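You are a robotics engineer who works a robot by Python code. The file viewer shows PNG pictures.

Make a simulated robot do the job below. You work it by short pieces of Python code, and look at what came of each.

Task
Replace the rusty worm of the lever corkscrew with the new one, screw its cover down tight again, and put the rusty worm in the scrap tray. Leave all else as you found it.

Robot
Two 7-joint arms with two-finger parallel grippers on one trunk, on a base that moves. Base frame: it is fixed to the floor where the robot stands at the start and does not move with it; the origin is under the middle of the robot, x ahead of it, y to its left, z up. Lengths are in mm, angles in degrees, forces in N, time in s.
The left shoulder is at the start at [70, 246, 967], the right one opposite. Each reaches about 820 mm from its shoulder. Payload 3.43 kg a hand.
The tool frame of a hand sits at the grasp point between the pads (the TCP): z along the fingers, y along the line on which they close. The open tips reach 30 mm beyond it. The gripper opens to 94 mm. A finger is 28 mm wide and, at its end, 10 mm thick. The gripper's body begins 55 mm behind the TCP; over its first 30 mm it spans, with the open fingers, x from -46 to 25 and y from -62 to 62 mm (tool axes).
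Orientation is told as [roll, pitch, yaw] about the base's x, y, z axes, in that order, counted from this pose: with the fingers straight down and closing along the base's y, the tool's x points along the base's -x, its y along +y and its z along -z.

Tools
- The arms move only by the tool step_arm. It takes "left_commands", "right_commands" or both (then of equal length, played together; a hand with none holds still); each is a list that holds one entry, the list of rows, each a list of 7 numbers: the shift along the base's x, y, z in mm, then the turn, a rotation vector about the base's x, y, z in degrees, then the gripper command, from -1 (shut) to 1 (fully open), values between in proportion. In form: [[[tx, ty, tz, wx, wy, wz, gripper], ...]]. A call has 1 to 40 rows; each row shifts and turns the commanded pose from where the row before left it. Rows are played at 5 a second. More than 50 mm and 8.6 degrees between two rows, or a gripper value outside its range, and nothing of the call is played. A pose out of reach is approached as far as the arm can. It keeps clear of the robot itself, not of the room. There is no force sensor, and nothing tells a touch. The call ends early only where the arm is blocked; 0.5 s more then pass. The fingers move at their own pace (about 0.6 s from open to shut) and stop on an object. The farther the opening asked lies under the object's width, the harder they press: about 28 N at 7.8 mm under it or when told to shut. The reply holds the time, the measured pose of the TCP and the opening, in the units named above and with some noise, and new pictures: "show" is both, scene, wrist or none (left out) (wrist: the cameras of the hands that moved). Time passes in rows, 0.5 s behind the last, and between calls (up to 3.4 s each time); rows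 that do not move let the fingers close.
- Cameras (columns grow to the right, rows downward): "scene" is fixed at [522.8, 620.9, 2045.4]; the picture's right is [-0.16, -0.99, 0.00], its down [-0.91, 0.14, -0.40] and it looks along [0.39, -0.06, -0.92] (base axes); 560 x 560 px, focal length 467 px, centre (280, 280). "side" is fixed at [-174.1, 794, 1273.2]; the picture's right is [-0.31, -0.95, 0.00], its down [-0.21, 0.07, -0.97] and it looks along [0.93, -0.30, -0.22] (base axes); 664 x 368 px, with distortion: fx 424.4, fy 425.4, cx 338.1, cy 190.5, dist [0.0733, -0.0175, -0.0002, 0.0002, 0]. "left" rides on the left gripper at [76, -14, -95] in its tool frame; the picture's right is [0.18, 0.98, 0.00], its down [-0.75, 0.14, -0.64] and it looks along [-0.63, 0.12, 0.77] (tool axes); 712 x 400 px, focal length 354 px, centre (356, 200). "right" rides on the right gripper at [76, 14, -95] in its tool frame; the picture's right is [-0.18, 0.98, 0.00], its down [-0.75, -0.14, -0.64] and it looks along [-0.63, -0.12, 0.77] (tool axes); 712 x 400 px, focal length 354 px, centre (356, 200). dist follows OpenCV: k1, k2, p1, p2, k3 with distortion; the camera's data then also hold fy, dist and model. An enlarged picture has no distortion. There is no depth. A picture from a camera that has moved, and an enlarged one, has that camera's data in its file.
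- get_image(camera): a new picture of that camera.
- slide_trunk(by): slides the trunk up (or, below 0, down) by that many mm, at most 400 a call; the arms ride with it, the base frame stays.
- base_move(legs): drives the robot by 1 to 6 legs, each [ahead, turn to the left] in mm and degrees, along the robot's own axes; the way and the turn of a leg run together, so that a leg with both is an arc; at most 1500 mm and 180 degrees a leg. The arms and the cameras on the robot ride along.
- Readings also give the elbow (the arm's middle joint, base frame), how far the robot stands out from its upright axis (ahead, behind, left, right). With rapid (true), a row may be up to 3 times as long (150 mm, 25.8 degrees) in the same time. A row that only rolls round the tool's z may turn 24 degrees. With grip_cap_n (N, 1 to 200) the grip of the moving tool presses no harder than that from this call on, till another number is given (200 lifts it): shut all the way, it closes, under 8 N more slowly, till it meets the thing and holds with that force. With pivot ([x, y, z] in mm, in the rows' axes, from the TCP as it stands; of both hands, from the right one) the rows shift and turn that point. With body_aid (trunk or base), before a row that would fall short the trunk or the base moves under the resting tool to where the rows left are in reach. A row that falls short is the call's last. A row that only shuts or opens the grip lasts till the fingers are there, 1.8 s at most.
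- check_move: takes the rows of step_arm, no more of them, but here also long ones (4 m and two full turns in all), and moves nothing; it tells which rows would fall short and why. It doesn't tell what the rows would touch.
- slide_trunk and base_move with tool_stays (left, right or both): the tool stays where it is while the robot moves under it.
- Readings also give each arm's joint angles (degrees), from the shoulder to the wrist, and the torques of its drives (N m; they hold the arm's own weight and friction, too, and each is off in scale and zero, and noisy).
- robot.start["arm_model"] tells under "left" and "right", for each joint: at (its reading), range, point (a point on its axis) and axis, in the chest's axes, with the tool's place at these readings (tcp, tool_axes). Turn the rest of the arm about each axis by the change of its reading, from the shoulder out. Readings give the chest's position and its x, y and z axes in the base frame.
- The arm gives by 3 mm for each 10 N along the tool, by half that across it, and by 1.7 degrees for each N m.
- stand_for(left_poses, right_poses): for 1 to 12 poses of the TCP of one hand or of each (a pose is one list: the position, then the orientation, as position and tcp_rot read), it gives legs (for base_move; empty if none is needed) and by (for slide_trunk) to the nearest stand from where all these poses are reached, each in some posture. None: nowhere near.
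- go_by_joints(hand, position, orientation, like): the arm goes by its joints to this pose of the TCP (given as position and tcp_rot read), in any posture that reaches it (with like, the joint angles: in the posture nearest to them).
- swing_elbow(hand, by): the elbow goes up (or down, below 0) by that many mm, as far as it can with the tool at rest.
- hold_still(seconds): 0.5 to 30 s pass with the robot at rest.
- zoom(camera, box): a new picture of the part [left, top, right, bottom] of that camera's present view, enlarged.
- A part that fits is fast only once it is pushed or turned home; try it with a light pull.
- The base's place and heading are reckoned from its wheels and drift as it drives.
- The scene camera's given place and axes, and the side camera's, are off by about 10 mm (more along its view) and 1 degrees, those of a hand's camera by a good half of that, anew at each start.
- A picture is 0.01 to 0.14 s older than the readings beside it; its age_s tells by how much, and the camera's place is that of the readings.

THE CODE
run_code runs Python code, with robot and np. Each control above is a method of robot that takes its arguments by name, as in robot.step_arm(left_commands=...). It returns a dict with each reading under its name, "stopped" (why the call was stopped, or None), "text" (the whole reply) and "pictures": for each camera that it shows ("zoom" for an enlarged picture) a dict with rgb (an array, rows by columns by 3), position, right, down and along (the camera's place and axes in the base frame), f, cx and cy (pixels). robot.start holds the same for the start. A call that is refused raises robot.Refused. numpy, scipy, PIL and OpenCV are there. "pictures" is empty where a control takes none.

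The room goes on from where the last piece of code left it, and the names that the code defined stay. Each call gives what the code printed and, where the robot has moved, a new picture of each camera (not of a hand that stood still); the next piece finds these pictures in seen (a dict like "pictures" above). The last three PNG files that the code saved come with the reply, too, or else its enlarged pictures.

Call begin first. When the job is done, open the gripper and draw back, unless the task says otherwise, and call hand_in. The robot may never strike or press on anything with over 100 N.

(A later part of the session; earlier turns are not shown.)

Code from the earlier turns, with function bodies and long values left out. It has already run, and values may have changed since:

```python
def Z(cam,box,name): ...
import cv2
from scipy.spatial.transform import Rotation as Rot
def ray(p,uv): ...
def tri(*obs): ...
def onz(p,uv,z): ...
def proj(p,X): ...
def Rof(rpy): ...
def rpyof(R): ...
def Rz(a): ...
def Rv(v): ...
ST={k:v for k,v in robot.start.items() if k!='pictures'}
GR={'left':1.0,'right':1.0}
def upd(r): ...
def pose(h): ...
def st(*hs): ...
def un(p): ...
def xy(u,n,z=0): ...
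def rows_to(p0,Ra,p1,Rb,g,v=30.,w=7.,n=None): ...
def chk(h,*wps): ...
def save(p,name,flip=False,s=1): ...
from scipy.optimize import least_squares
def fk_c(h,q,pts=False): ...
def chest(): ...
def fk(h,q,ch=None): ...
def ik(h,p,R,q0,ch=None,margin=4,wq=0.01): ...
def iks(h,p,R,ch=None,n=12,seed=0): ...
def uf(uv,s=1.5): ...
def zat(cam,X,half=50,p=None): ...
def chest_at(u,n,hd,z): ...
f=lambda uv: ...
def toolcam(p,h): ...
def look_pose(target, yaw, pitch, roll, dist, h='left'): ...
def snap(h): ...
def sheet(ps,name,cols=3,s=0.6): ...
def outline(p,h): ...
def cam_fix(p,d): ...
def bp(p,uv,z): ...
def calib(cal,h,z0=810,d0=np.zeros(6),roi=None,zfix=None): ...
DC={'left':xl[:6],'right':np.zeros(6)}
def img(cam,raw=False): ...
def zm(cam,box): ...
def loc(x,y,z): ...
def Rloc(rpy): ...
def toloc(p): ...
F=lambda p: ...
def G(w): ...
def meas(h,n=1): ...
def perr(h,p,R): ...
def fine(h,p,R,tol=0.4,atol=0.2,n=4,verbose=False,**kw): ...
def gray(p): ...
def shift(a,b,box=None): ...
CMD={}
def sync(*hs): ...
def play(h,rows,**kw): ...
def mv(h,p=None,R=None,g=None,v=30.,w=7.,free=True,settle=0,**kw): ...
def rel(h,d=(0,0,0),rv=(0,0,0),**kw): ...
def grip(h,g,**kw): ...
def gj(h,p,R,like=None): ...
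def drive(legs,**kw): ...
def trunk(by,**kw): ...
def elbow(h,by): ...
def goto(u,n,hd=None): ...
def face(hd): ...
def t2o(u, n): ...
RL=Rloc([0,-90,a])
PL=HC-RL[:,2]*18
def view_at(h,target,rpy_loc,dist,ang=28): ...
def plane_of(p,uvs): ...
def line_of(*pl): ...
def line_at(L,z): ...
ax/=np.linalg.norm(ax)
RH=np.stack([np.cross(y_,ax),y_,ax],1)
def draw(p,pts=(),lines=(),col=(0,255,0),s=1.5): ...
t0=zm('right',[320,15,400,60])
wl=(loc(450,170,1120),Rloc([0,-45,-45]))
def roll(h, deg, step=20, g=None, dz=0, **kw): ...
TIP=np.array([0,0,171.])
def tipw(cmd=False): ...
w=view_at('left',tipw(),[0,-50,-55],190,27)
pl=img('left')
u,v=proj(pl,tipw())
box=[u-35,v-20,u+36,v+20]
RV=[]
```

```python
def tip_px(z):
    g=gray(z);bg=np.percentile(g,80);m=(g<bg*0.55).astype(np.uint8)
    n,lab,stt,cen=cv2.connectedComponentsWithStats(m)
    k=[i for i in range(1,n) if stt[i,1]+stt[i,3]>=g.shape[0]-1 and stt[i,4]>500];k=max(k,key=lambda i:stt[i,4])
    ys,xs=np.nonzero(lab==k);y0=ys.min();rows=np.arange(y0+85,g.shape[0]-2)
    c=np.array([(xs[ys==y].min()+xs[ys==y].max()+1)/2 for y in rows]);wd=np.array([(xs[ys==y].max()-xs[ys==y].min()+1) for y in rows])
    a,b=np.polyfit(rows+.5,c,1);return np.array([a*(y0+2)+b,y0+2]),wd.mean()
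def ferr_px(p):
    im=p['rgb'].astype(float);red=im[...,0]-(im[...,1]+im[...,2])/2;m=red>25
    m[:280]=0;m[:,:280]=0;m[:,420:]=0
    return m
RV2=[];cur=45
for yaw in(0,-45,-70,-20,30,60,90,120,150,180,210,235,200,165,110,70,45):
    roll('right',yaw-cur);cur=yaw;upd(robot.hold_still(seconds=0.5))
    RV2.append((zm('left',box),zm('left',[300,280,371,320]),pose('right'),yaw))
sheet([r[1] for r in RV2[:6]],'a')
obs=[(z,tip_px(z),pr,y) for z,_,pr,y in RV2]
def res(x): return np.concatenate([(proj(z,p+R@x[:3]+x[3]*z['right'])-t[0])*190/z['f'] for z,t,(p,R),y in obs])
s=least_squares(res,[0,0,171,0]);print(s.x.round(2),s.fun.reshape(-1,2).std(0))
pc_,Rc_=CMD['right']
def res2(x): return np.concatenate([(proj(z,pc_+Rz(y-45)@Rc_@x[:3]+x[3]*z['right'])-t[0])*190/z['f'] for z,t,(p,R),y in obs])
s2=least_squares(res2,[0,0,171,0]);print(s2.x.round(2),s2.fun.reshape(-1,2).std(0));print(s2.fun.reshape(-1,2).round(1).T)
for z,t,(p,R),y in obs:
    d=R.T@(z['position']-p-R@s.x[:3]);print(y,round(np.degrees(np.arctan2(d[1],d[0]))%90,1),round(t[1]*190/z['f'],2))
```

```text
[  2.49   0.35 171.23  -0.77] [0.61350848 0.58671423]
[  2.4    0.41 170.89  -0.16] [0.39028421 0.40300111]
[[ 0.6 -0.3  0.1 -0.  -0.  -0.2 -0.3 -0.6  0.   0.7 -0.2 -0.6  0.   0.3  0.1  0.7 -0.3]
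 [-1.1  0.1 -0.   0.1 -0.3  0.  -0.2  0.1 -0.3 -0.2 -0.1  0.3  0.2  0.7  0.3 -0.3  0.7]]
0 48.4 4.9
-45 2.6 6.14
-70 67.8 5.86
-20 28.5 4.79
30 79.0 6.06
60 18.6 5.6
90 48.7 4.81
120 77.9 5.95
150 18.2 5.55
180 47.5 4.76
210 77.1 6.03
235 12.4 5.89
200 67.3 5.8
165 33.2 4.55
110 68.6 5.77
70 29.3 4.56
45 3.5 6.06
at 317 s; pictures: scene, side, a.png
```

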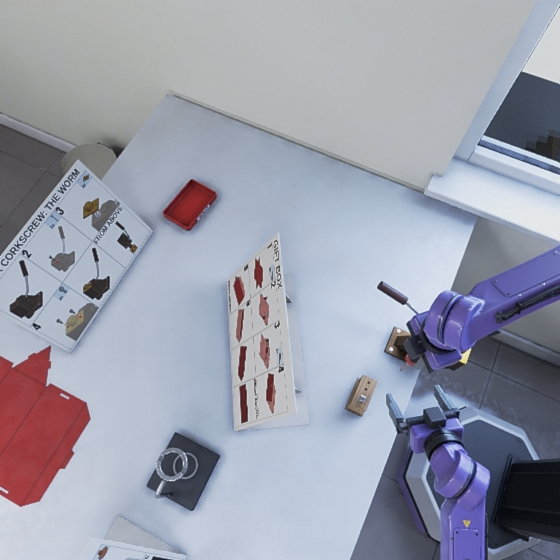

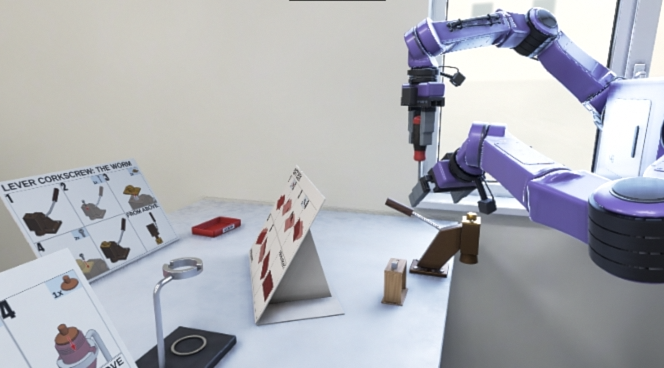

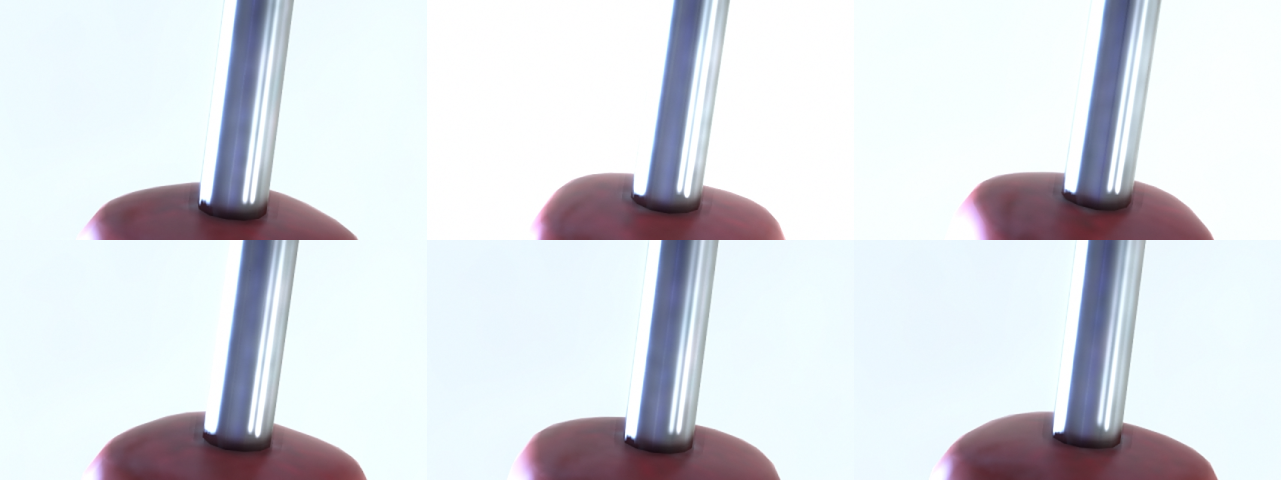

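```python
TIP=np.array([2.4,0.4,171.0]);SDZ=np.array([0.0155,0.001,1]);SDZ/=np.linalg.norm(SDZ);BLADE=-7.0
CV=xy(501,-145,950);print(toloc(CV),toloc(xy(318,32,895)))
w=(loc(540,-330,1260),Rloc([0,0,20]));print(chk('right',w));mv('right',*w)
mv('left',loc(480,80,1110),Rloc([0,-10,-40]));elbow('left',200);st()
for rpy in([0,0,-90],[0,0,-40],[0,10,0],[0,10,-150],[0,15,-180]):
    w=view_at('left',CV,rpy,175,24);print(rpy,toloc(w[0]),chk('left',w)[:100])
```

```text
[ 398.1 -127.2  950. ] [559.5  69.7 895. ]
every row is in reach
left [555.9, 275.7, 1109.4] [-0.1, -10.3, 11.0] open 94.2 q [144.8, 20.4, 41.5, 107.6, -28.3, -61.3, 30.1] elb [217.3, 256.9, 1429.8]
right [909.9, 63.7, 1260.7] [0.1, -0.3, 71.1] open 30.1 q [150.0, 36.3, 33.4, 75.4, -7.6, -112.8, 32.8] elb [761.7, -236.7, 1415.0]
base [313.6, -146.8, 50.8] chest [313.2, -144.3, 1216.3] out [599.0, 272.0, 401.0, 481.0] t 323.7
[0, 0, -90] [ 393.8 -124.5 1028.4] every row is in reach
[0, 0, -40] [ 393.2 -128.8 1028.4] every row is in reach
[0, 10, 0] [ 409.  -131.5 1027.7] every row is in reach
[0, 10, -150] [ 386.5 -128.9 1027.7] every row is in reach
[0, 15, -180] [ 380.5 -122.9 1026.4] every row is in reach
at 324 s; pictures: scene, right, left, side
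```

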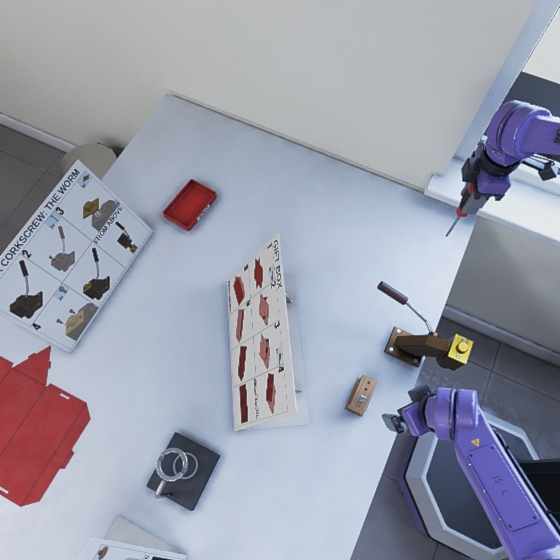

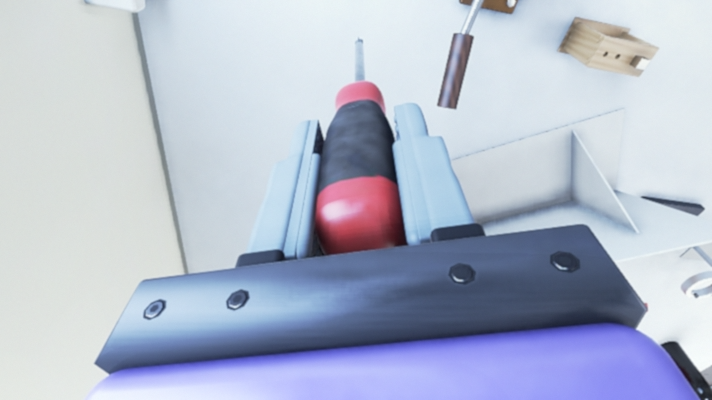

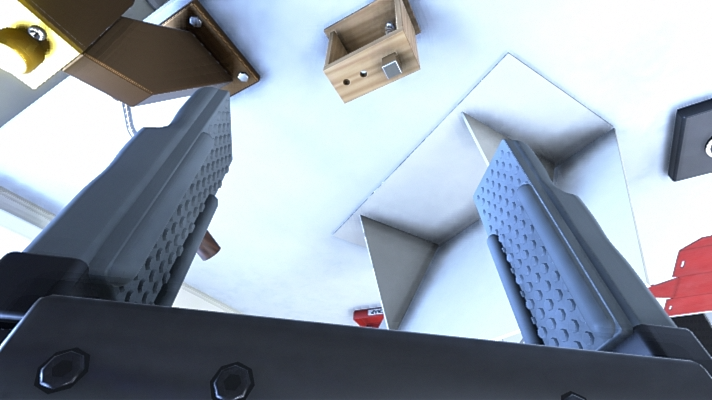

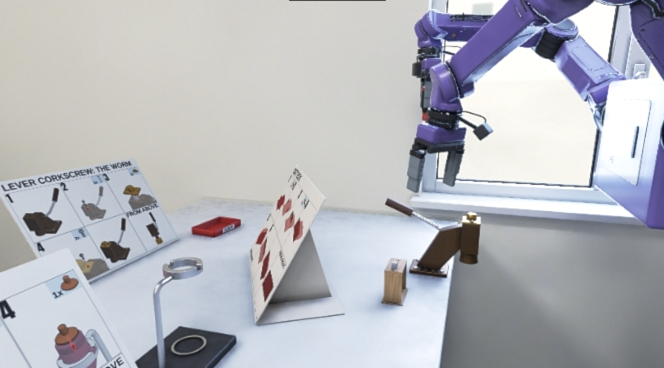

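```python
def blend(p,h,k=0.5):
    a,A=pose(h);b,B=CMD[h]
    if np.linalg.norm(a-b)>3: return p
    D=Rot.from_rotvec(k*Rot.from_matrix(B@A.T).as_rotvec()).as_matrix();q=dict(p)
    q['position']=a+k*(b-a)+D@(p['position']-a)
    for n in('right','down','along'):q[n]=D@p[n]
    return q
def look(h,X,half=45):
    upd(robot.hold_still(seconds=0.5));return blend(zat(h,X,half),h)
CVV=[]
mv('left',loc(420,-60,1080),Rloc([0,0,-40]))
for rpy in([0,10,0],[0,0,-90],[0,15,-180]):
    w=view_at('left',CV,rpy,180,24);mv('left',*w,settle=1);CVV.append(look('left',CV+[0,0,3],65));save(CVV[-1],'abc'[len(CVV)-1],s=1.5)
st('left')
```

```text
left [649.3, 73.3, 1032.0] [-0.1, 15.2, -129.1] open 94.2 q [108.3, -3.1, 77.0, 98.6, -61.5, -91.4, -51.4] elb [374.9, 249.6, 1299.8]
base [313.6, -146.8, 50.8] chest [312.4, -145.7, 1214.9] out [599.0, 272.0, 309.0, 480.0] t 335.1
at 335 s; pictures: scene, left, side, a.png, b.png, c.png
```

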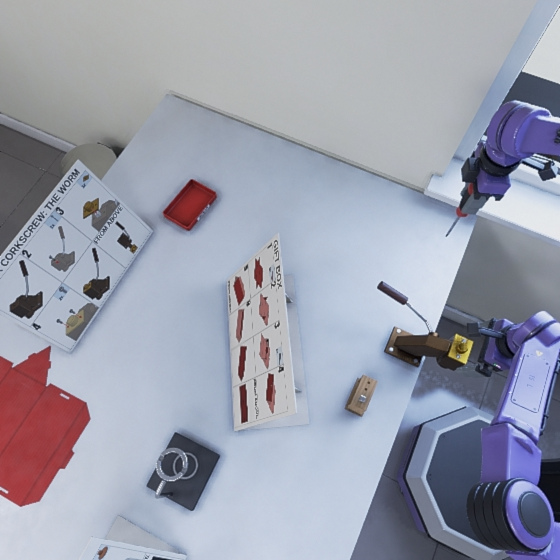

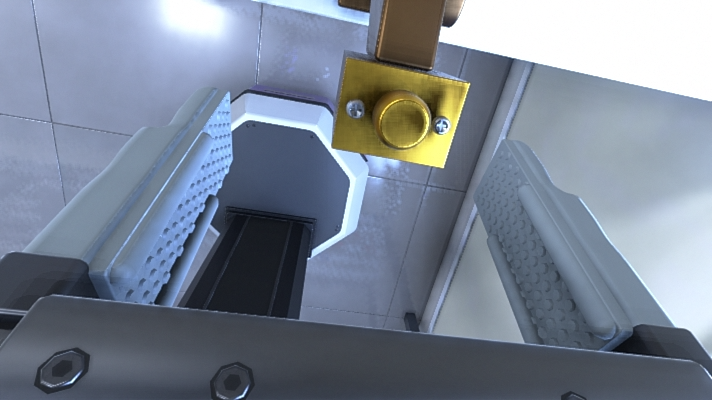

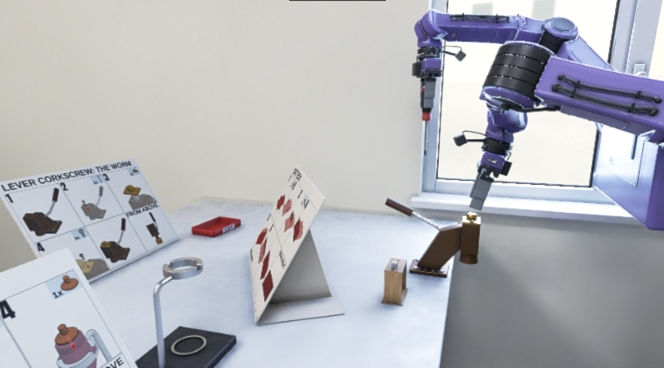

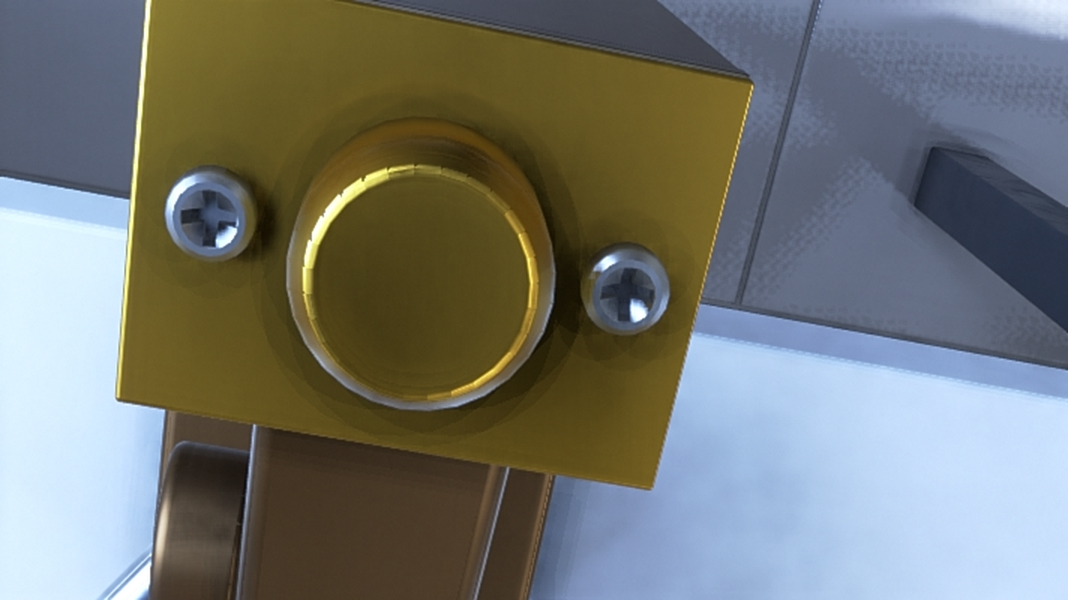

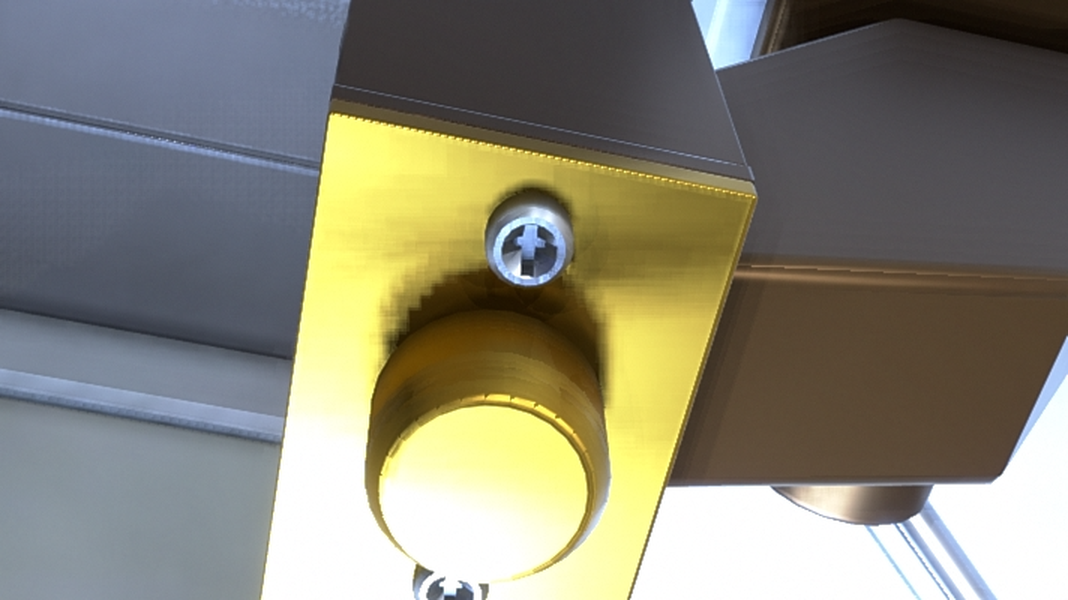

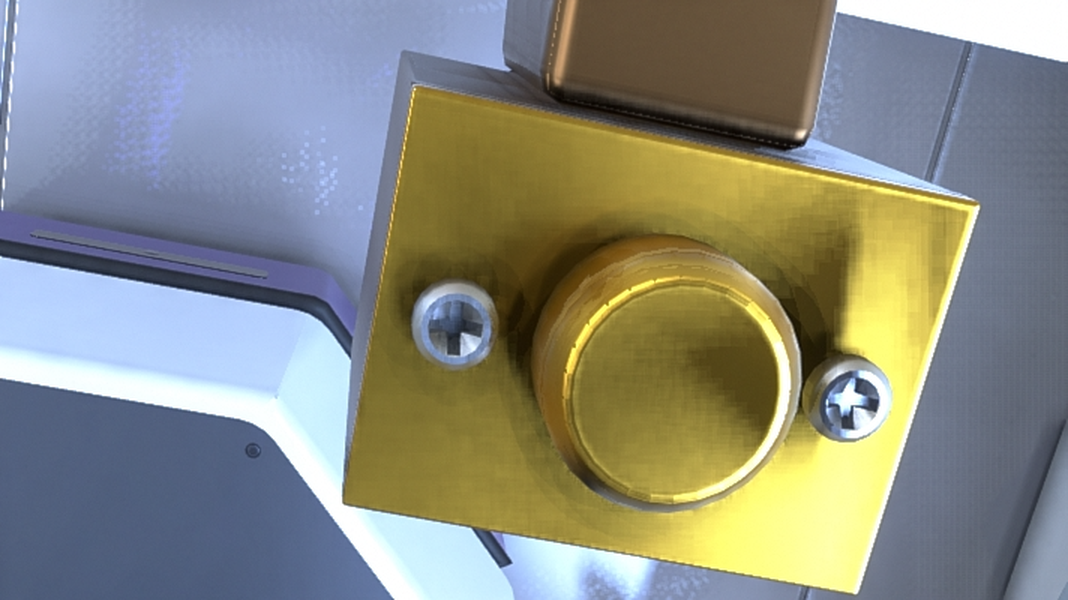

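```python
def T(views,pts,name=''):
    P,e=tri(*[(v,f(uv)) for v,uv in zip(views,pts) if uv is not None]);print(name,toloc(P),e);return P
sA=T(CVV,[(627,296),(529,254),(456,330)],'A')
sB=T(CVV,[(208,219),None,(853,404)],'B')
c1=T(CVV,[(752,83),(330,112),(343,503)],'near-left');c2=T(CVV,[(651,489),(755,196),(414,86)],'far-left');c3=T(CVV,[(117,400),None,(979,206)],'far-right')
kn=T(CVV,[(420,283),(484,492),(675,390)],'knob')
print(toloc(onz(CVV[2],f((857,593)),c1[2])))
for v,a,b in[(0,(583,290),(669,296)),(0,(287,270),(555,290)),(0,(595,292),(658,298))]:
    print(np.linalg.norm(onz(CVV[v],f(a),sA[2])-onz(CVV[v],f(b),sA[2])))
mv('left',loc(400,-100,1070),Rloc([0,0,-90]))
SV=[];SC=xy(335,30,885)
for rpy in([0,0,-90],[0,5,0],[0,5,80]):
    w=view_at('left',SC,rpy,200,24);c=chk('left',w);print(toloc(w[0]),c[:80])
```

```text
A [ 394.7 -119.4  961.2] [0.9, 0.9, 0.1]
B [ 393.9 -161.8  959.7] [0.2, 0.2]
near-left [ 373.6 -111.2  956.4] [0.9, 1.0, 0.2]
far-left [ 416.1 -111.5  956.4] [0.8, 0.7, 0.1]
far-right [ 415.1 -169.9  956.2] [0.2, 0.2]
knob [ 394.4 -140.6  971.3] [0.9, 0.8, 0.1]
[ 372.7 -169.5  956.4]
8.65332306111361
26.681079438433464
6.463745044476982
[551.8  65.4 986.1] every row is in reach
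[554.9  45.5 986.8] every row is in reach
[565.2  47.4 986.8] every row is in reach
at 338 s; pictures: scene, left, side
```

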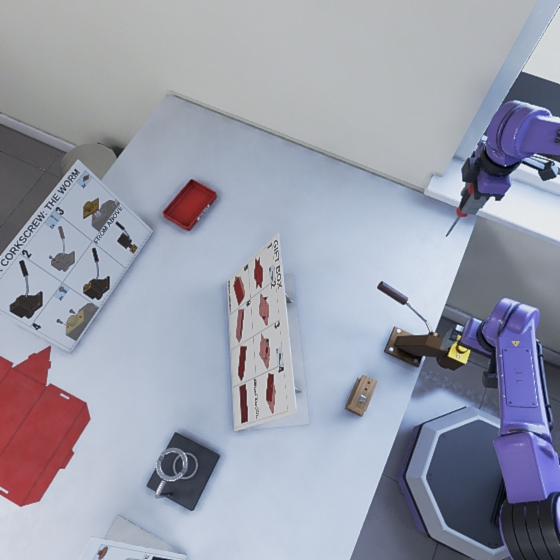

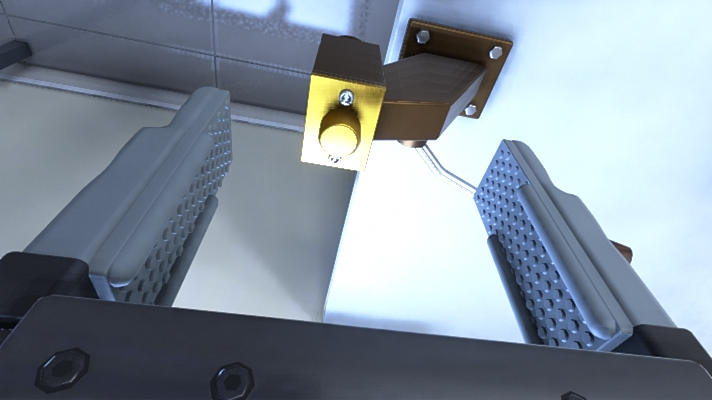

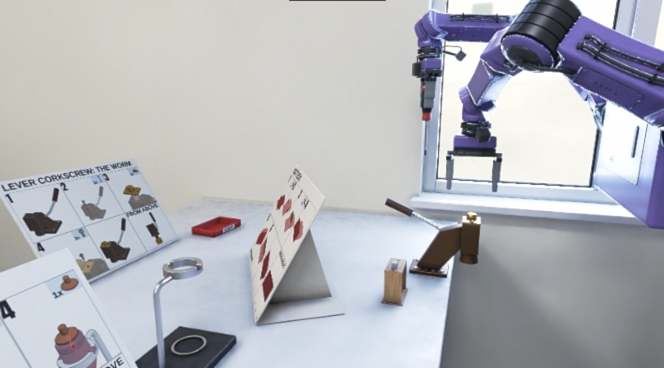

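```python
mv('left',loc(540,40,1060),Rloc([0,0,-90]))
for rpy in([0,0,-90],[0,5,0],[0,5,80]):
    w=view_at('left',SC,rpy,190,24);mv('left',*w,settle=1);SV.append(look('left',SC,75));save(SV[-1],'abc'[len(SV)-1],s=1.5)
st('left')
```

```text
left [632.0, 322.3, 976.7] [0.0, 5.1, 130.7] open 94.2 q [121.2, -1.7, 29.2, 75.3, -8.4, -59.8, 129.3] elb [351.1, 251.0, 1346.9]
base [313.6, -146.8, 50.8] chest [312.8, -144.3, 1218.7] out [629.0, 272.0, 309.0, 482.0] t 349.0
at 349 s; pictures: scene, left, side, a.png, b.png, c.png
```

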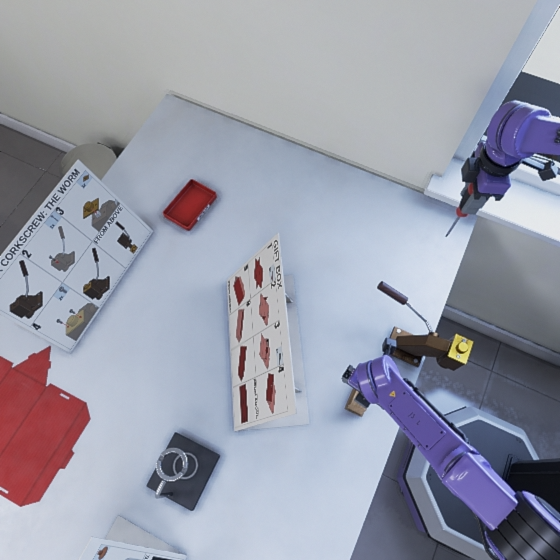

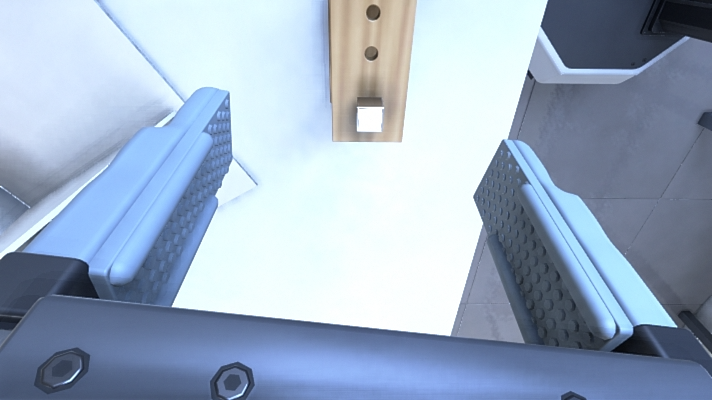

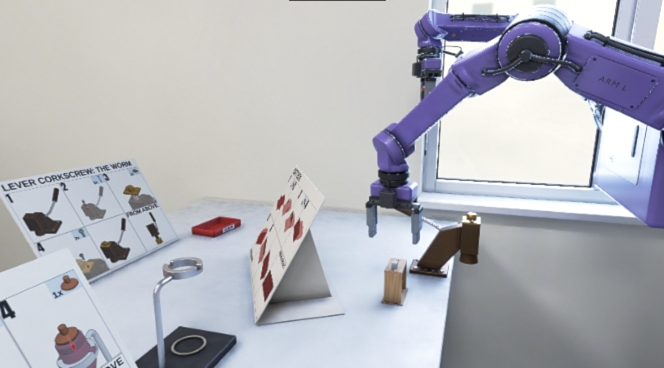

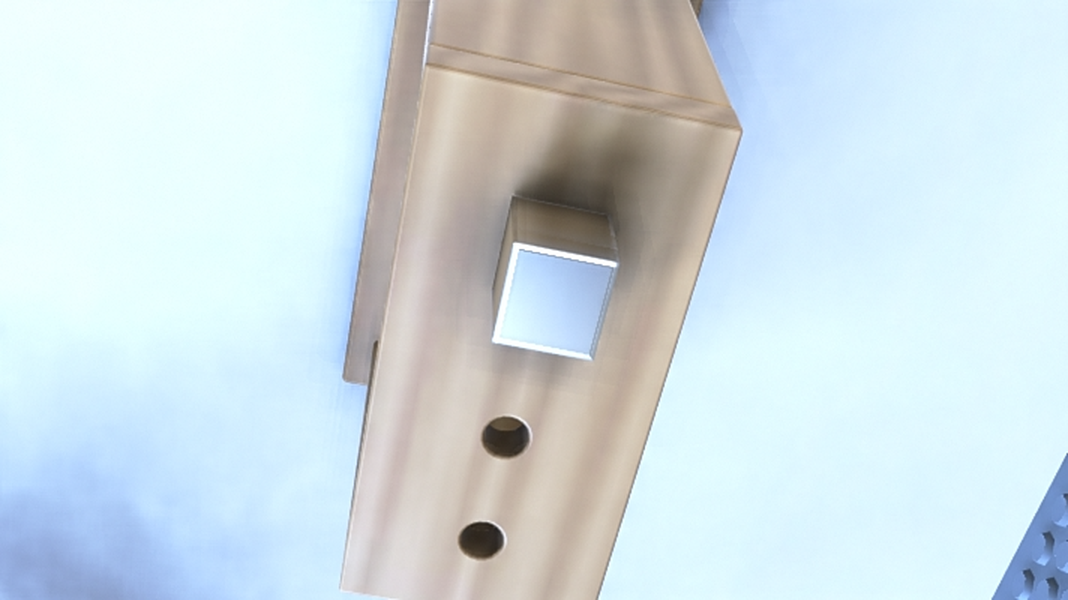

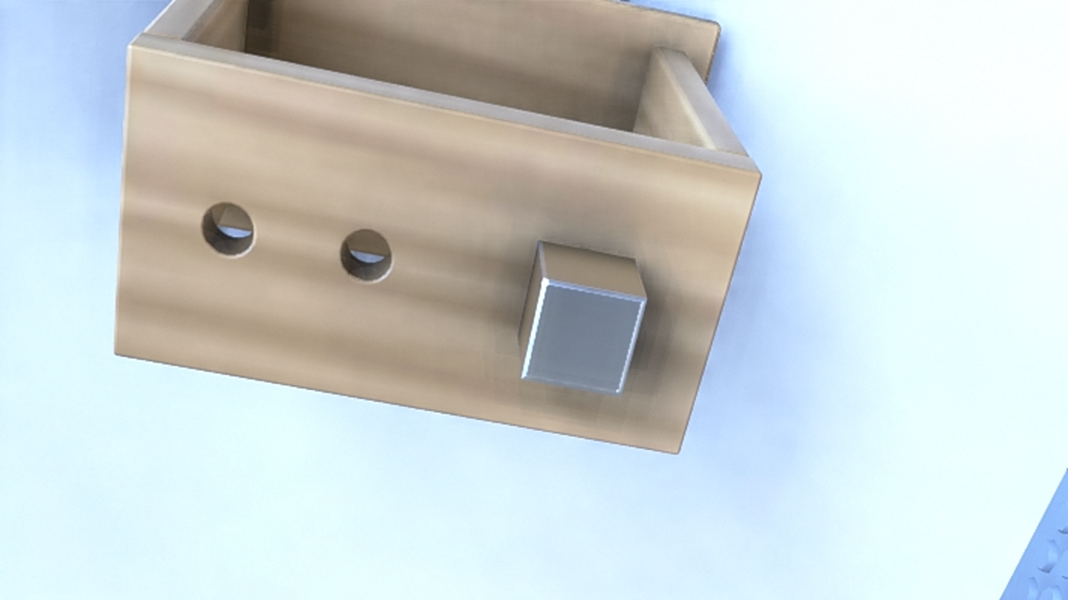

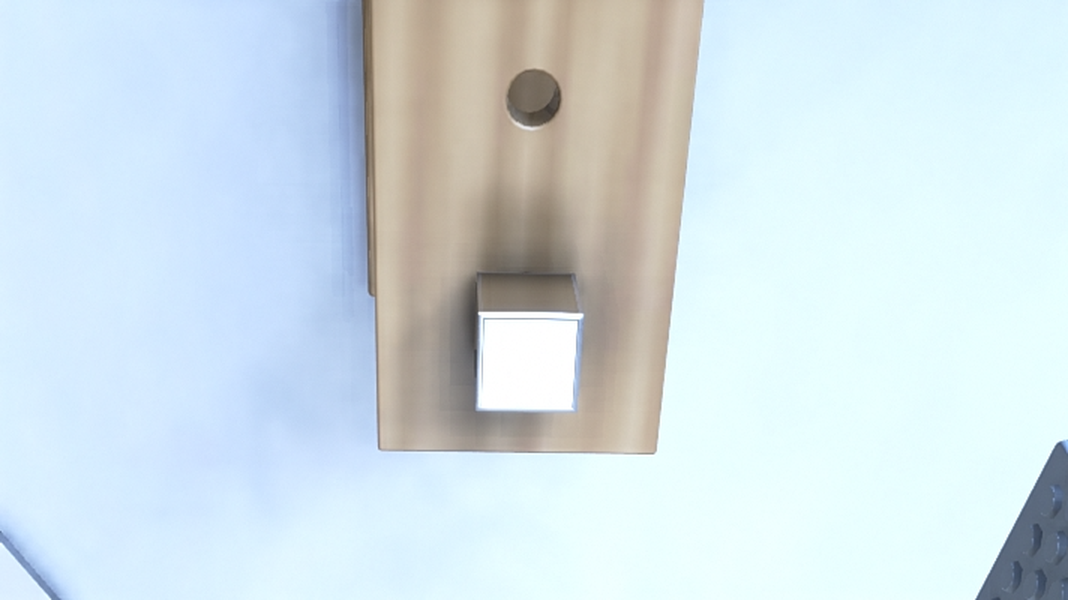

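```python
h1=T(SV,[(507,437),(367,256),(534,99)],'hole1');h2=T(SV,[(482,540),(229,229),None],'hole2')
wq=[T(SV,p,n) for n,p in[('w near-left',[(514,244),(646,298),(577,411)]),('w far-left',[(618,264),(621,393),(476,411)]),('w far-right',[(591,359),(522,379),(479,315)]),('w near-right',[(493,342),(543,279),(583,315)])]]
t1=T(SV,[(426,66),(761,175),(656,453)],'top near-left');t2=T(SV,[(742,130),(679,453),(379,449)],'top far-left');t3=T(SV,[(340,589),(129,46),None],'top near-right')
print('wb',toloc(onz(SV[1],f((540,241)),h1[2])),toloc(onz(SV[1],f((635,258)),h1[2])))
print(np.linalg.norm(onz(SV[1],f((341,252)),h1[2])-onz(SV[1],f((393,260)),h1[2])))
WN=np.mean(wq,0);print(toloc(WN))
```

```text
hole1 [559.4  29.6 878.4] [0.6, 0.6, 0.1]
hole2 [559.1  11.4 878.2] [0.6, 0.6]
w near-left [553.3  64.1 894.2] [0.5, 0.6, 0.3]
w far-left [566.1  64.  894.1] [0.5, 0.9, 0.5]
w far-right [566.   51.3 894.3] [0.2, 0.5, 0.4]
w near-right [553.2  51.3 894.2] [0.5, 0.6, 0.3]
top near-left [540.1  77.5 878.8] [0.5, 0.6, 0.2]
top far-left [579.6  77.2 878.3] [0.5, 0.8, 0.4]
top near-right [539.3  -2.1 877.7] [0.4, 0.4]
wb [552.8  51.6 878.4] [552.7  64.3 878.4]
6.841052550594838
[559.6  57.7 894.2]
at 349 s; pictures: none, as the robot has not moved
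```

```python
RC=Rot.align_vectors([[0,0,1]],[SDZ])[0].as_matrix()
def sdpose(tip,yaw):
    R=Rloc([0,0,yaw])@RC;return np.array(tip,float)-R@TIP,R
def sd_rows(tip0,y0,tip1,y1,step=8.0,v=30):
    n=max(1,int(np.ceil(abs(y1-y0)/step)),int(np.ceil(np.linalg.norm(np.array(tip1)-tip0)/v)));rows=[];p0,Ra=sdpose(tip0,y0)
    for i in range(1,n+1):
        p,R=sdpose(tip0+(np.array(tip1)-tip0)*i/n,y0+(y1-y0)*i/n);rows+=rows_to(p0,Ra,p,R,-1,n=1);p0,Ra=p,R
    return rows
SA=loc(394.7,-119.6,960.6);SB=loc(394.0,-161.6,960.6);H1=loc(559.4,29.6,878.3);H2=loc(559.1,11.5,878.3)
mv('left',loc(520,100,1080),Rloc([0,-10,0]))
for rpy in([0,-40,-60],[0,-40,-45],[0,-40,-75]):
    w=view_at('left',SA+[0,0,3],rpy,200,25);print(rpy,toloc(w[0]),chk('left',w)[:150])
w=sdpose(SA+[0,0,60],82);print(chk('right',w));mv('right',*w);st('right')
for nm,S_ in(('A',SA),('B',SB)):
  for y in(-98,-143,-188,262,307,352):
    print(nm,y,chk('right',sdpose(S_,82),sdpose(S_,(82+y)/2),sdpose(S_,y))[:150])
```

```text
[0, -40, -60] [ 350.4  -57.1 1029.6] every row is in reach
[0, -40, -45] [ 335.7  -70.6 1029.6] every row is in reach
[0, -40, -75] [ 368.1  -47.7 1029.6] every row is in reach
every row is in reach
right [655.7, 84.4, 1191.7] [-0.2, -1.1, 132.6] open 30.0 q [148.0, 38.1, 57.0, 116.0, -18.5, -95.7, 8.0] elb [760.7, -237.5, 1416.6]
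base [313.6, -146.8, 50.8] chest [312.4, -144.4, 1216.5] out [554.0, 272.0, 385.0, 481.0] t 354.9
A -98 every row is in reach
A -143 right hand would fall short: row 3 (row 3: joint 1, 7 at its end (1 is at the shoulder); short by 2.0 mm and 18.0 degrees; another posture of the arm 
A -188 right hand would fall short: row 3 (row 3: joint 1, 7 at its end (1 is at the shoulder); short by 1.0 mm and 64.0 degrees; another posture of the arm 
A 262 every row is in reach
A 307 every row is in reach
A 352 right hand would fall short: row 3 (row 3: joint 6, 7 at its end (1 is at the shoulder); short by 2.0 mm and 26.0 degrees; another posture of the arm 
B -98 every row is in reach
B -143 right hand would fall short: row 3 (row 3: joint 1, 7 at its end (1 is at the shoulder); short by 2.0 mm and 21.0 degrees; another posture of the arm 
B -188 right hand would fall short: row 3 (row 3: joint 1, 7 at its end (1 is at the shoulder); short by 1.0 mm and 67.0 degrees; another posture of the arm 
B 262 every row is in reach
B 307 every row is in reach
B 352 right hand would fall short: row 3 (row 3: joint 6, 7 at its end (1 is at the shoulder); short by 3.0 mm and 31.0 degrees; another posture of the arm
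at 355 s; pictures: scene, right, left, side
```

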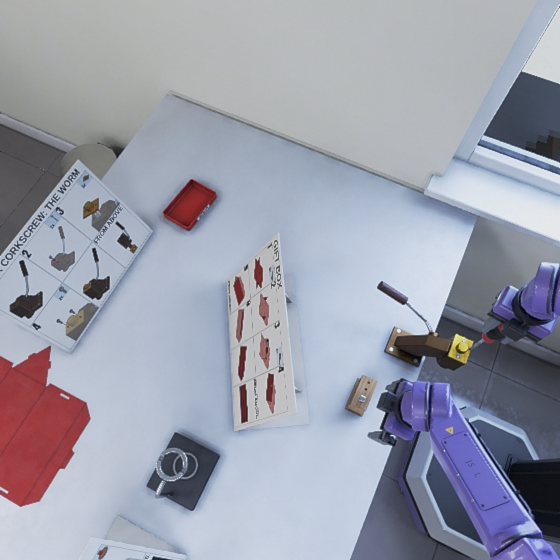

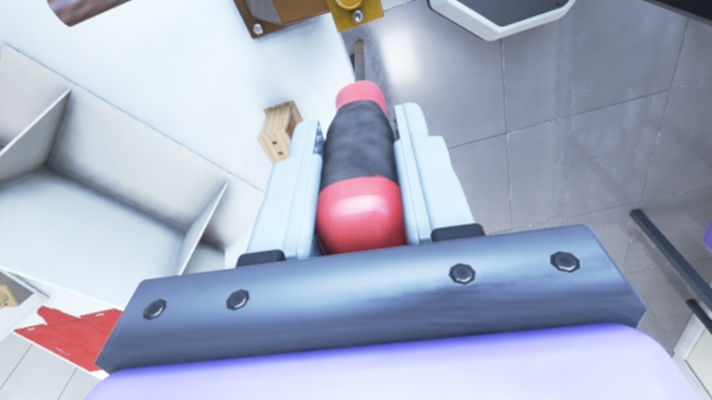

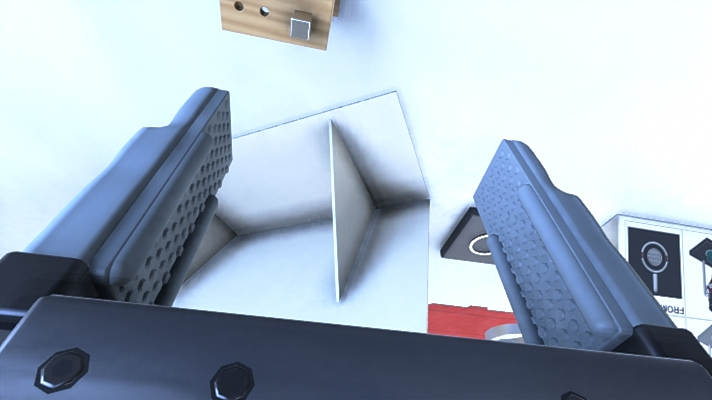

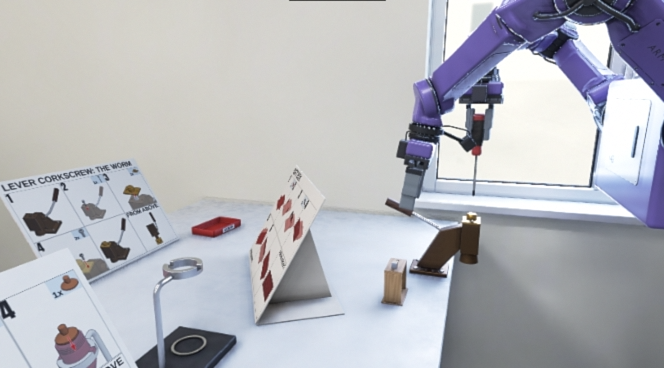

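```python
SD={'tip':SA+[0,0,60],'yaw':82.}
def sd(tip=None,yaw=None,v=30,step=8.0,settle=1,**kw):
    tip=SD['tip'] if tip is None else np.array(tip,float);yaw=SD['yaw'] if yaw is None else yaw
    p0,R0_=sdpose(SD['tip'],SD['yaw']);rows=sd_rows(SD['tip'],SD['yaw'],tip,yaw,step,v)
    a,A=CMD['right']
    if np.linalg.norm(a-p0)>0.05 or np.linalg.norm(Rot.from_matrix(A@R0_.T).as_rotvec(degrees=True))>0.02: rows=rows_to(a,A,p0,R0_,-1,5,2)+rows
    r=play('right',rows+[[0,0,0,0,0,0,-1]]*settle,**kw);SD['tip']=tip.copy();SD['yaw']=yaw
    return r
def terr():
    return Rz(-50.8)@(tipw()-SD['tip'])
w=view_at('left',SA+[0,0,3],[0,-50,-60],190,25);w0=(loc(400,60,1080),Rloc([0,-30,-40]));print(toloc(w[0]),chk('left',w0,w)[:150])
mv('left',*w0);mv('left',*w,settle=1)
E=[]
for y in(-8,-98):
    sd(yaw=y);E.append(terr());print(ST['stands out'],E[-1].round(1))
sd(SA+[0,0,20],v=15);E.append(terr());sd(SA+[0,0,6],v=5);E.append(terr());print(np.round(E,1));st()
def watch(X,name='a',half=22,marks=True):
    zl=look('left',X,half);zr=zm('right',[328,14,392,50])
    im=np.hstack([draw(zl,[X,SD['tip']] if marks else [],s=1),zr['rgb']]);save(im,name);return zl,zr
zl,zr=watch(SA)
```

```text
[ 351.   -55.9 1012.8] every row is in reach
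[448.0, 272.0, 423.0, 451.0] [1.1 2.8 0.9]
[451.0, 272.0, 423.0, 403.0] [ 1.8 -0.6  1.8]
[[ 1.1  2.8  0.9]
 [ 1.8 -0.6  1.8]
 [ 1.8 -0.7  0.4]
 [ 1.2 -1.3  1.5]]
left [580.6, 90.3, 1012.8] [0.3, -49.8, -9.3] open 94.2 q [113.5, 25.7, 55.6, 137.2, -144.0, -44.3, 102.6] elb [247.9, 326.6, 1309.4]
right [656.2, 83.5, 1139.1] [0.2, -1.1, -46.9] open 30.0 q [163.7, 18.3, 33.5, 119.9, -9.8, -70.3, 162.7] elb [667.6, -213.1, 1477.3]
base [313.6, -146.8, 50.8] chest [311.7, -145.6, 1216.4] out [452.0, 272.0, 423.0, 393.0] t 367.2
at 368 s; pictures: scene, right, left, side, a.png
```

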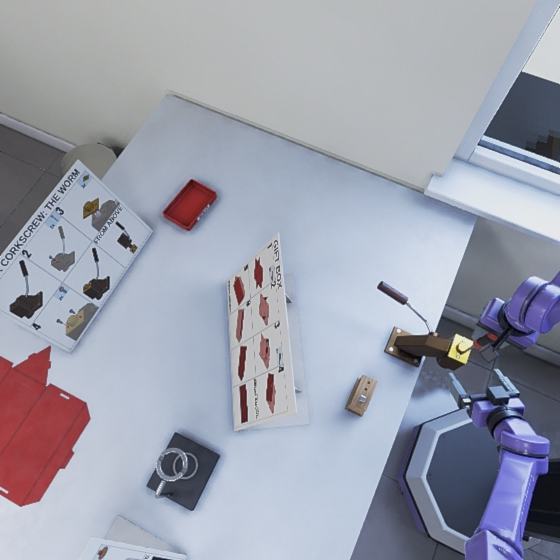

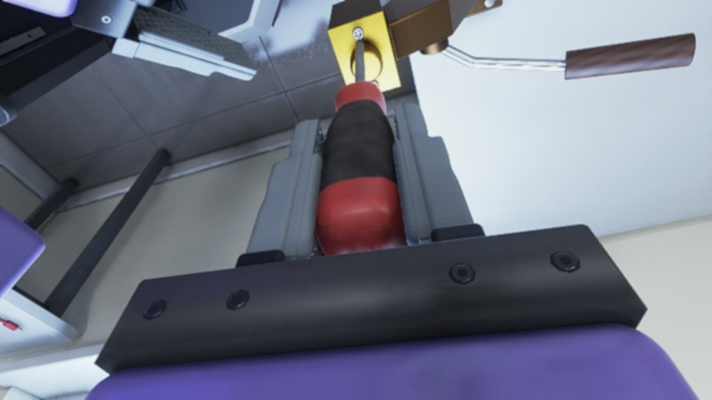

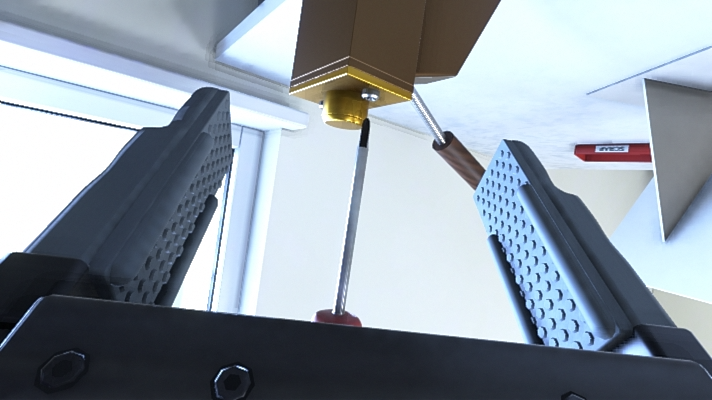

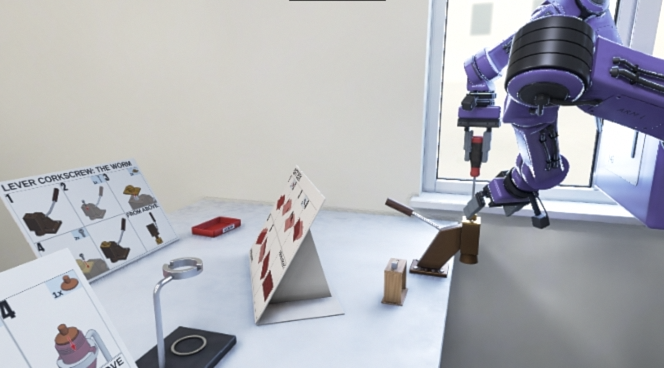

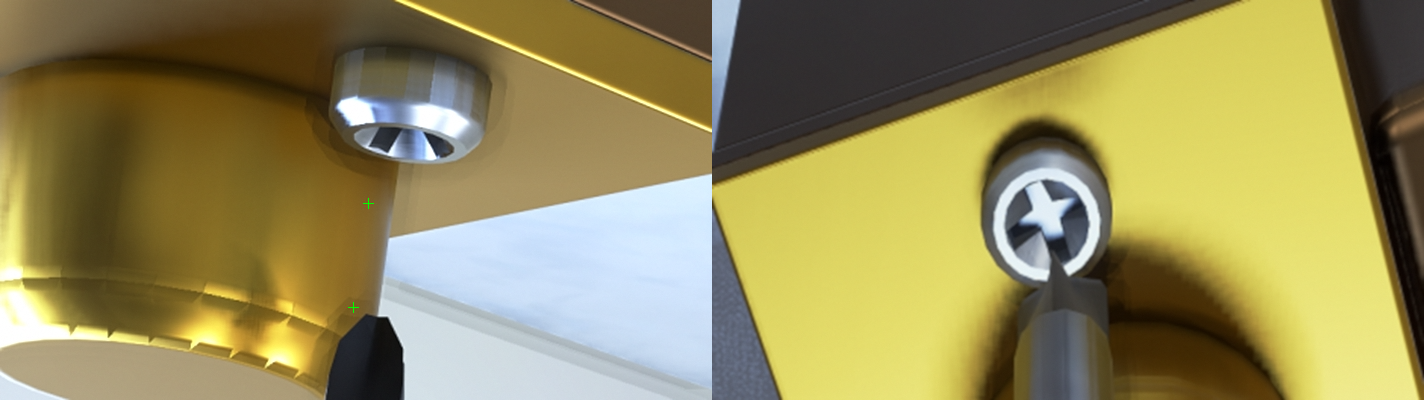

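```python
zw=look('left',SA+[0,0,-3],48);save(zw,'a',s=1.5)
tr=toolcam(zm('right',[328,14,392,50]),'right');print(proj(tr,TIP),proj(tr,TIP-SDZ*25))
bl=TIP-SDZ*3.6+3*np.array([np.cos(np.radians(BLADE)),np.sin(np.radians(BLADE)),0]);print(proj(tr,bl))
print(tri((zl,(404,143)),(blend(zr,'right'),(334,222))),toloc(tri((zl,(404,143)),(blend(zr,'right'),(334,222)))[0]))
save(zm('right',[328,14,392,50]),'b',s=1.5)
```

```text
[335.86198091 318.74642571] [338.9903899  447.85206407]
[322.77559694 289.94958114]
(array([655.1,  85.6, 957. ]), [0.6, 0.6]) [ 395.9 -117.8  957. ]
at 368 s; pictures: scene, side, a.png, b.png
```

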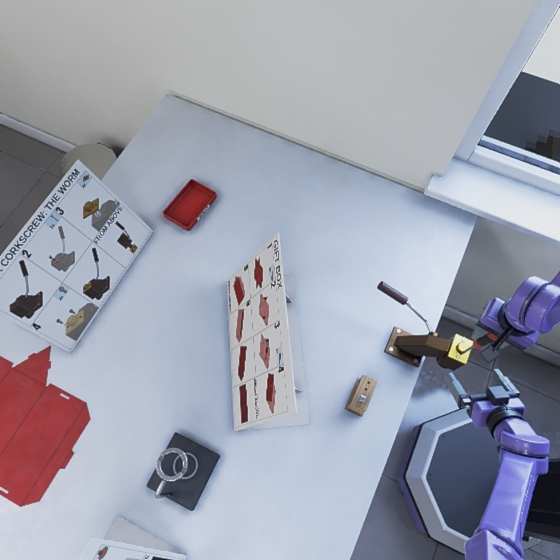

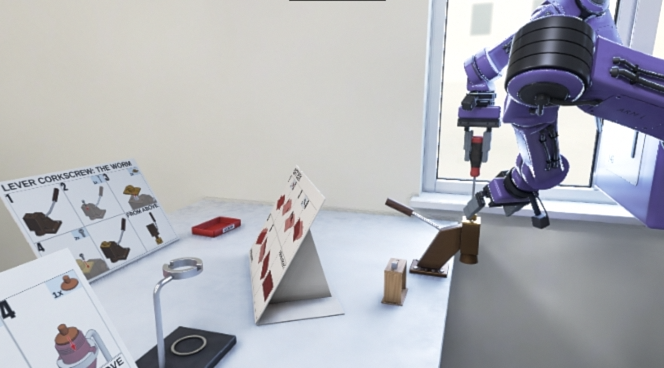

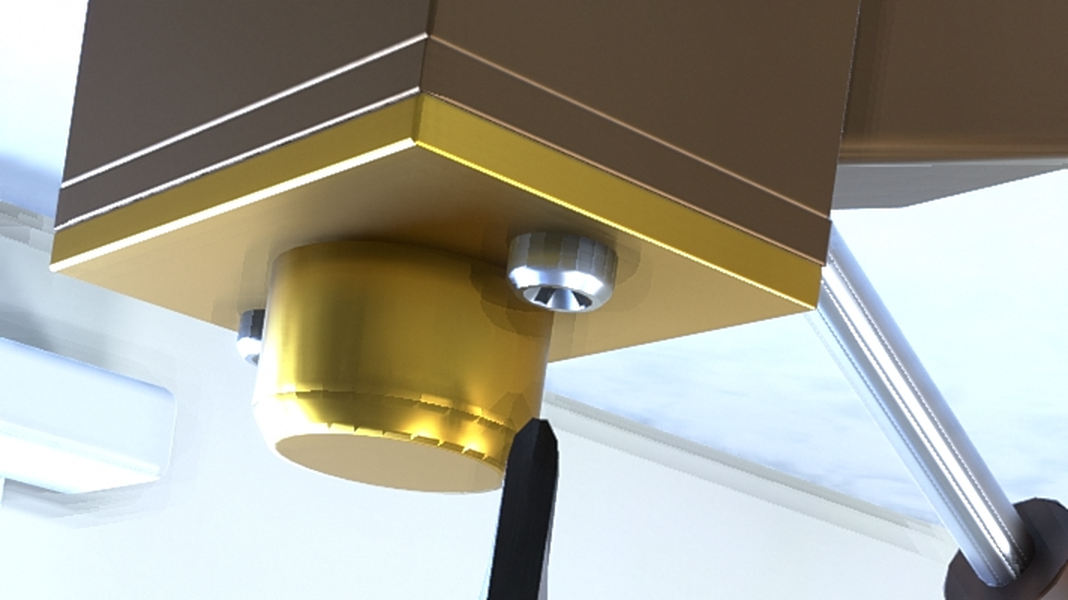

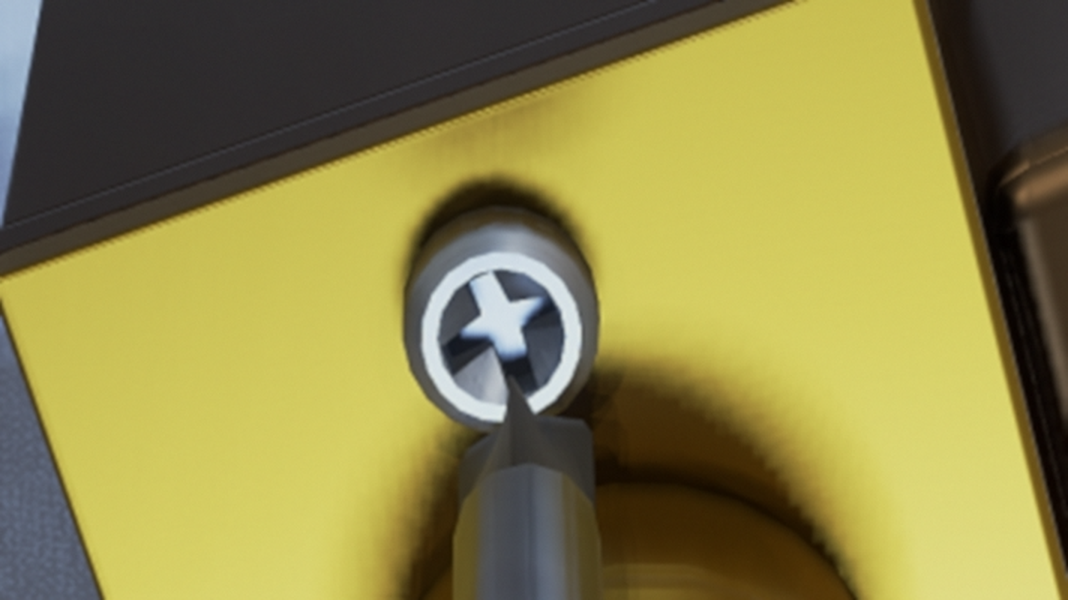

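```python
tr0=cam_fix(toolcam(img('right',raw=True),'right'),DC['right'])
FT=[((14,-47,30),(246,132)),((-14,-47,30),(267,182)),((14,47,30),(474,91)),((-14,47,30),(473,151))]
def rr(d):
    a=cam_fix(tr0,d);b=cam_fix(tr,d)
    return np.r_[np.concatenate([(proj(a,X)-uv)/1.5 for X,uv in FT]),(proj(b,bl)-[341,250])/3,d/[1.5,1.2,1.5,.3,.3,.3]]
s=least_squares(rr,np.zeros(6));print(s.x.round(2),s.fun.round(1));dR=s.x
# left bundle
views=CVV+[zw]+SV
O={'A':[(627,296),(529,254),(456,330),(560,297)],'B':[(208,219),None,(853,404),None],'nl':[(752,83),(330,112),(343,503),(414,142)],'fl':[(651,489),(755,196),(414,86),(816,309)],'fr':[(117,400),None,(979,206),None],'nr':[None,None,(857,593),(50,270)],'kn':[(420,283),(484,492),(675,390),(390,463)]}
O={k:v+[None]*3 for k,v in O.items()}
O.update({k:[None]*4+v for k,v in {'h1':[(507,437),(367,256),(534,99)],'h2':[(482,540),(229,229),None],'w1':[(514,244),(646,298),(577,411)],'w2':[(618,264),(621,393),(476,411)],'w3':[(591,359),(522,379),(479,315)],'w4':[(493,342),(543,279),(583,315)],'t1':[(426,66),(761,175),(656,453)],'t2':[(742,130),(679,453),(379,449)]}.items()})
def bundle(views,O,prior=(0.6,0.8,1.0,.1,.12,.12)):
    K=list(O);n=len(views);X0=np.array([tri(*[(v,f(uv)) for v,uv in zip(views,O[k]) if uv is not None])[0] for k in K])
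    def r_(x):
        d=x[:6];pv=x[6:6+6*n].reshape(n,6);X=X0+x[6+6*n:].reshape(-1,3)
        vs=[cam_fix(cam_fix(v,pv[i]),d) for i,v in enumerate(views)]
        return np.r_[np.concatenate([(proj(v,X[j])-f(uv))/1.5 for j,k in enumerate(K) for v,uv in zip(vs,O[k]) if uv is not None]),(pv/[.5,.5,.5,.1,.1,.1]).ravel(),d/prior]
    s=least_squares(r_,np.zeros(6+6*n+3*len(K)));x=s.x
    print('d',x[:6].round(2),'cost',round(s.cost,1));print(x[6:6+6*n].reshape(n,6).round(2))
    X=X0+x[6+6*n:].reshape(-1,3)
    for k,p in zip(K,X):print(k,toloc(p))
    return x[:6],dict(zip(K,X))
dL,PT=bundle(views,O)
```

```text
[ 0.    1.47  1.18 -0.11 -0.25 -0.  ] [ 0.2 -0.9  1.1  0.5  0.2  0.7 -0.4  0.8 -0.3 -0.1  0.   1.2  0.8 -0.4 -0.8 -0. ]
d [-0.25 -0.47 -0.09  0.05 -0.06 -0.02] cost 13.3
[[-0.22  0.45  0.3  -0.05 -0.03 -0.01]
 [-0.2  -0.71 -0.42  0.1  -0.02 -0.02]
 [ 0.37 -0.18  0.12  0.03  0.04  0.02]
 [-0.54  0.27 -0.01 -0.03 -0.08 -0.01]
 [ 0.04 -0.14 -0.1   0.02  0.   -0.01]
 [ 0.    0.43  0.07 -0.06 -0.01  0.01]
 [ 0.39 -0.31  0.02  0.03  0.05  0.  ]]
A [ 395.  -119.6  956.7]
B [ 394.4 -162.5  957.5]
nl [ 373.4 -111.1  952.6]
fl [ 416.7 -111.5  952.6]
fr [ 415.8 -170.7  954. ]
nr [ 372.6 -170.6  952.7]
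kn [ 394.6 -141.   968.5]
h1 [559.4  29.2 876.6]
h2 [559.2  11.  876.5]
w1 [553.3  63.9 892.5]
w2 [566.1  63.9 892.4]
w3 [566.1  51.  892.6]
w4 [553.2  51.  892.5]
t1 [540.   77.4 876.8]
t2 [579.8  77.1 876.4]
at 368 s; pictures: none, as the robot has not moved
```

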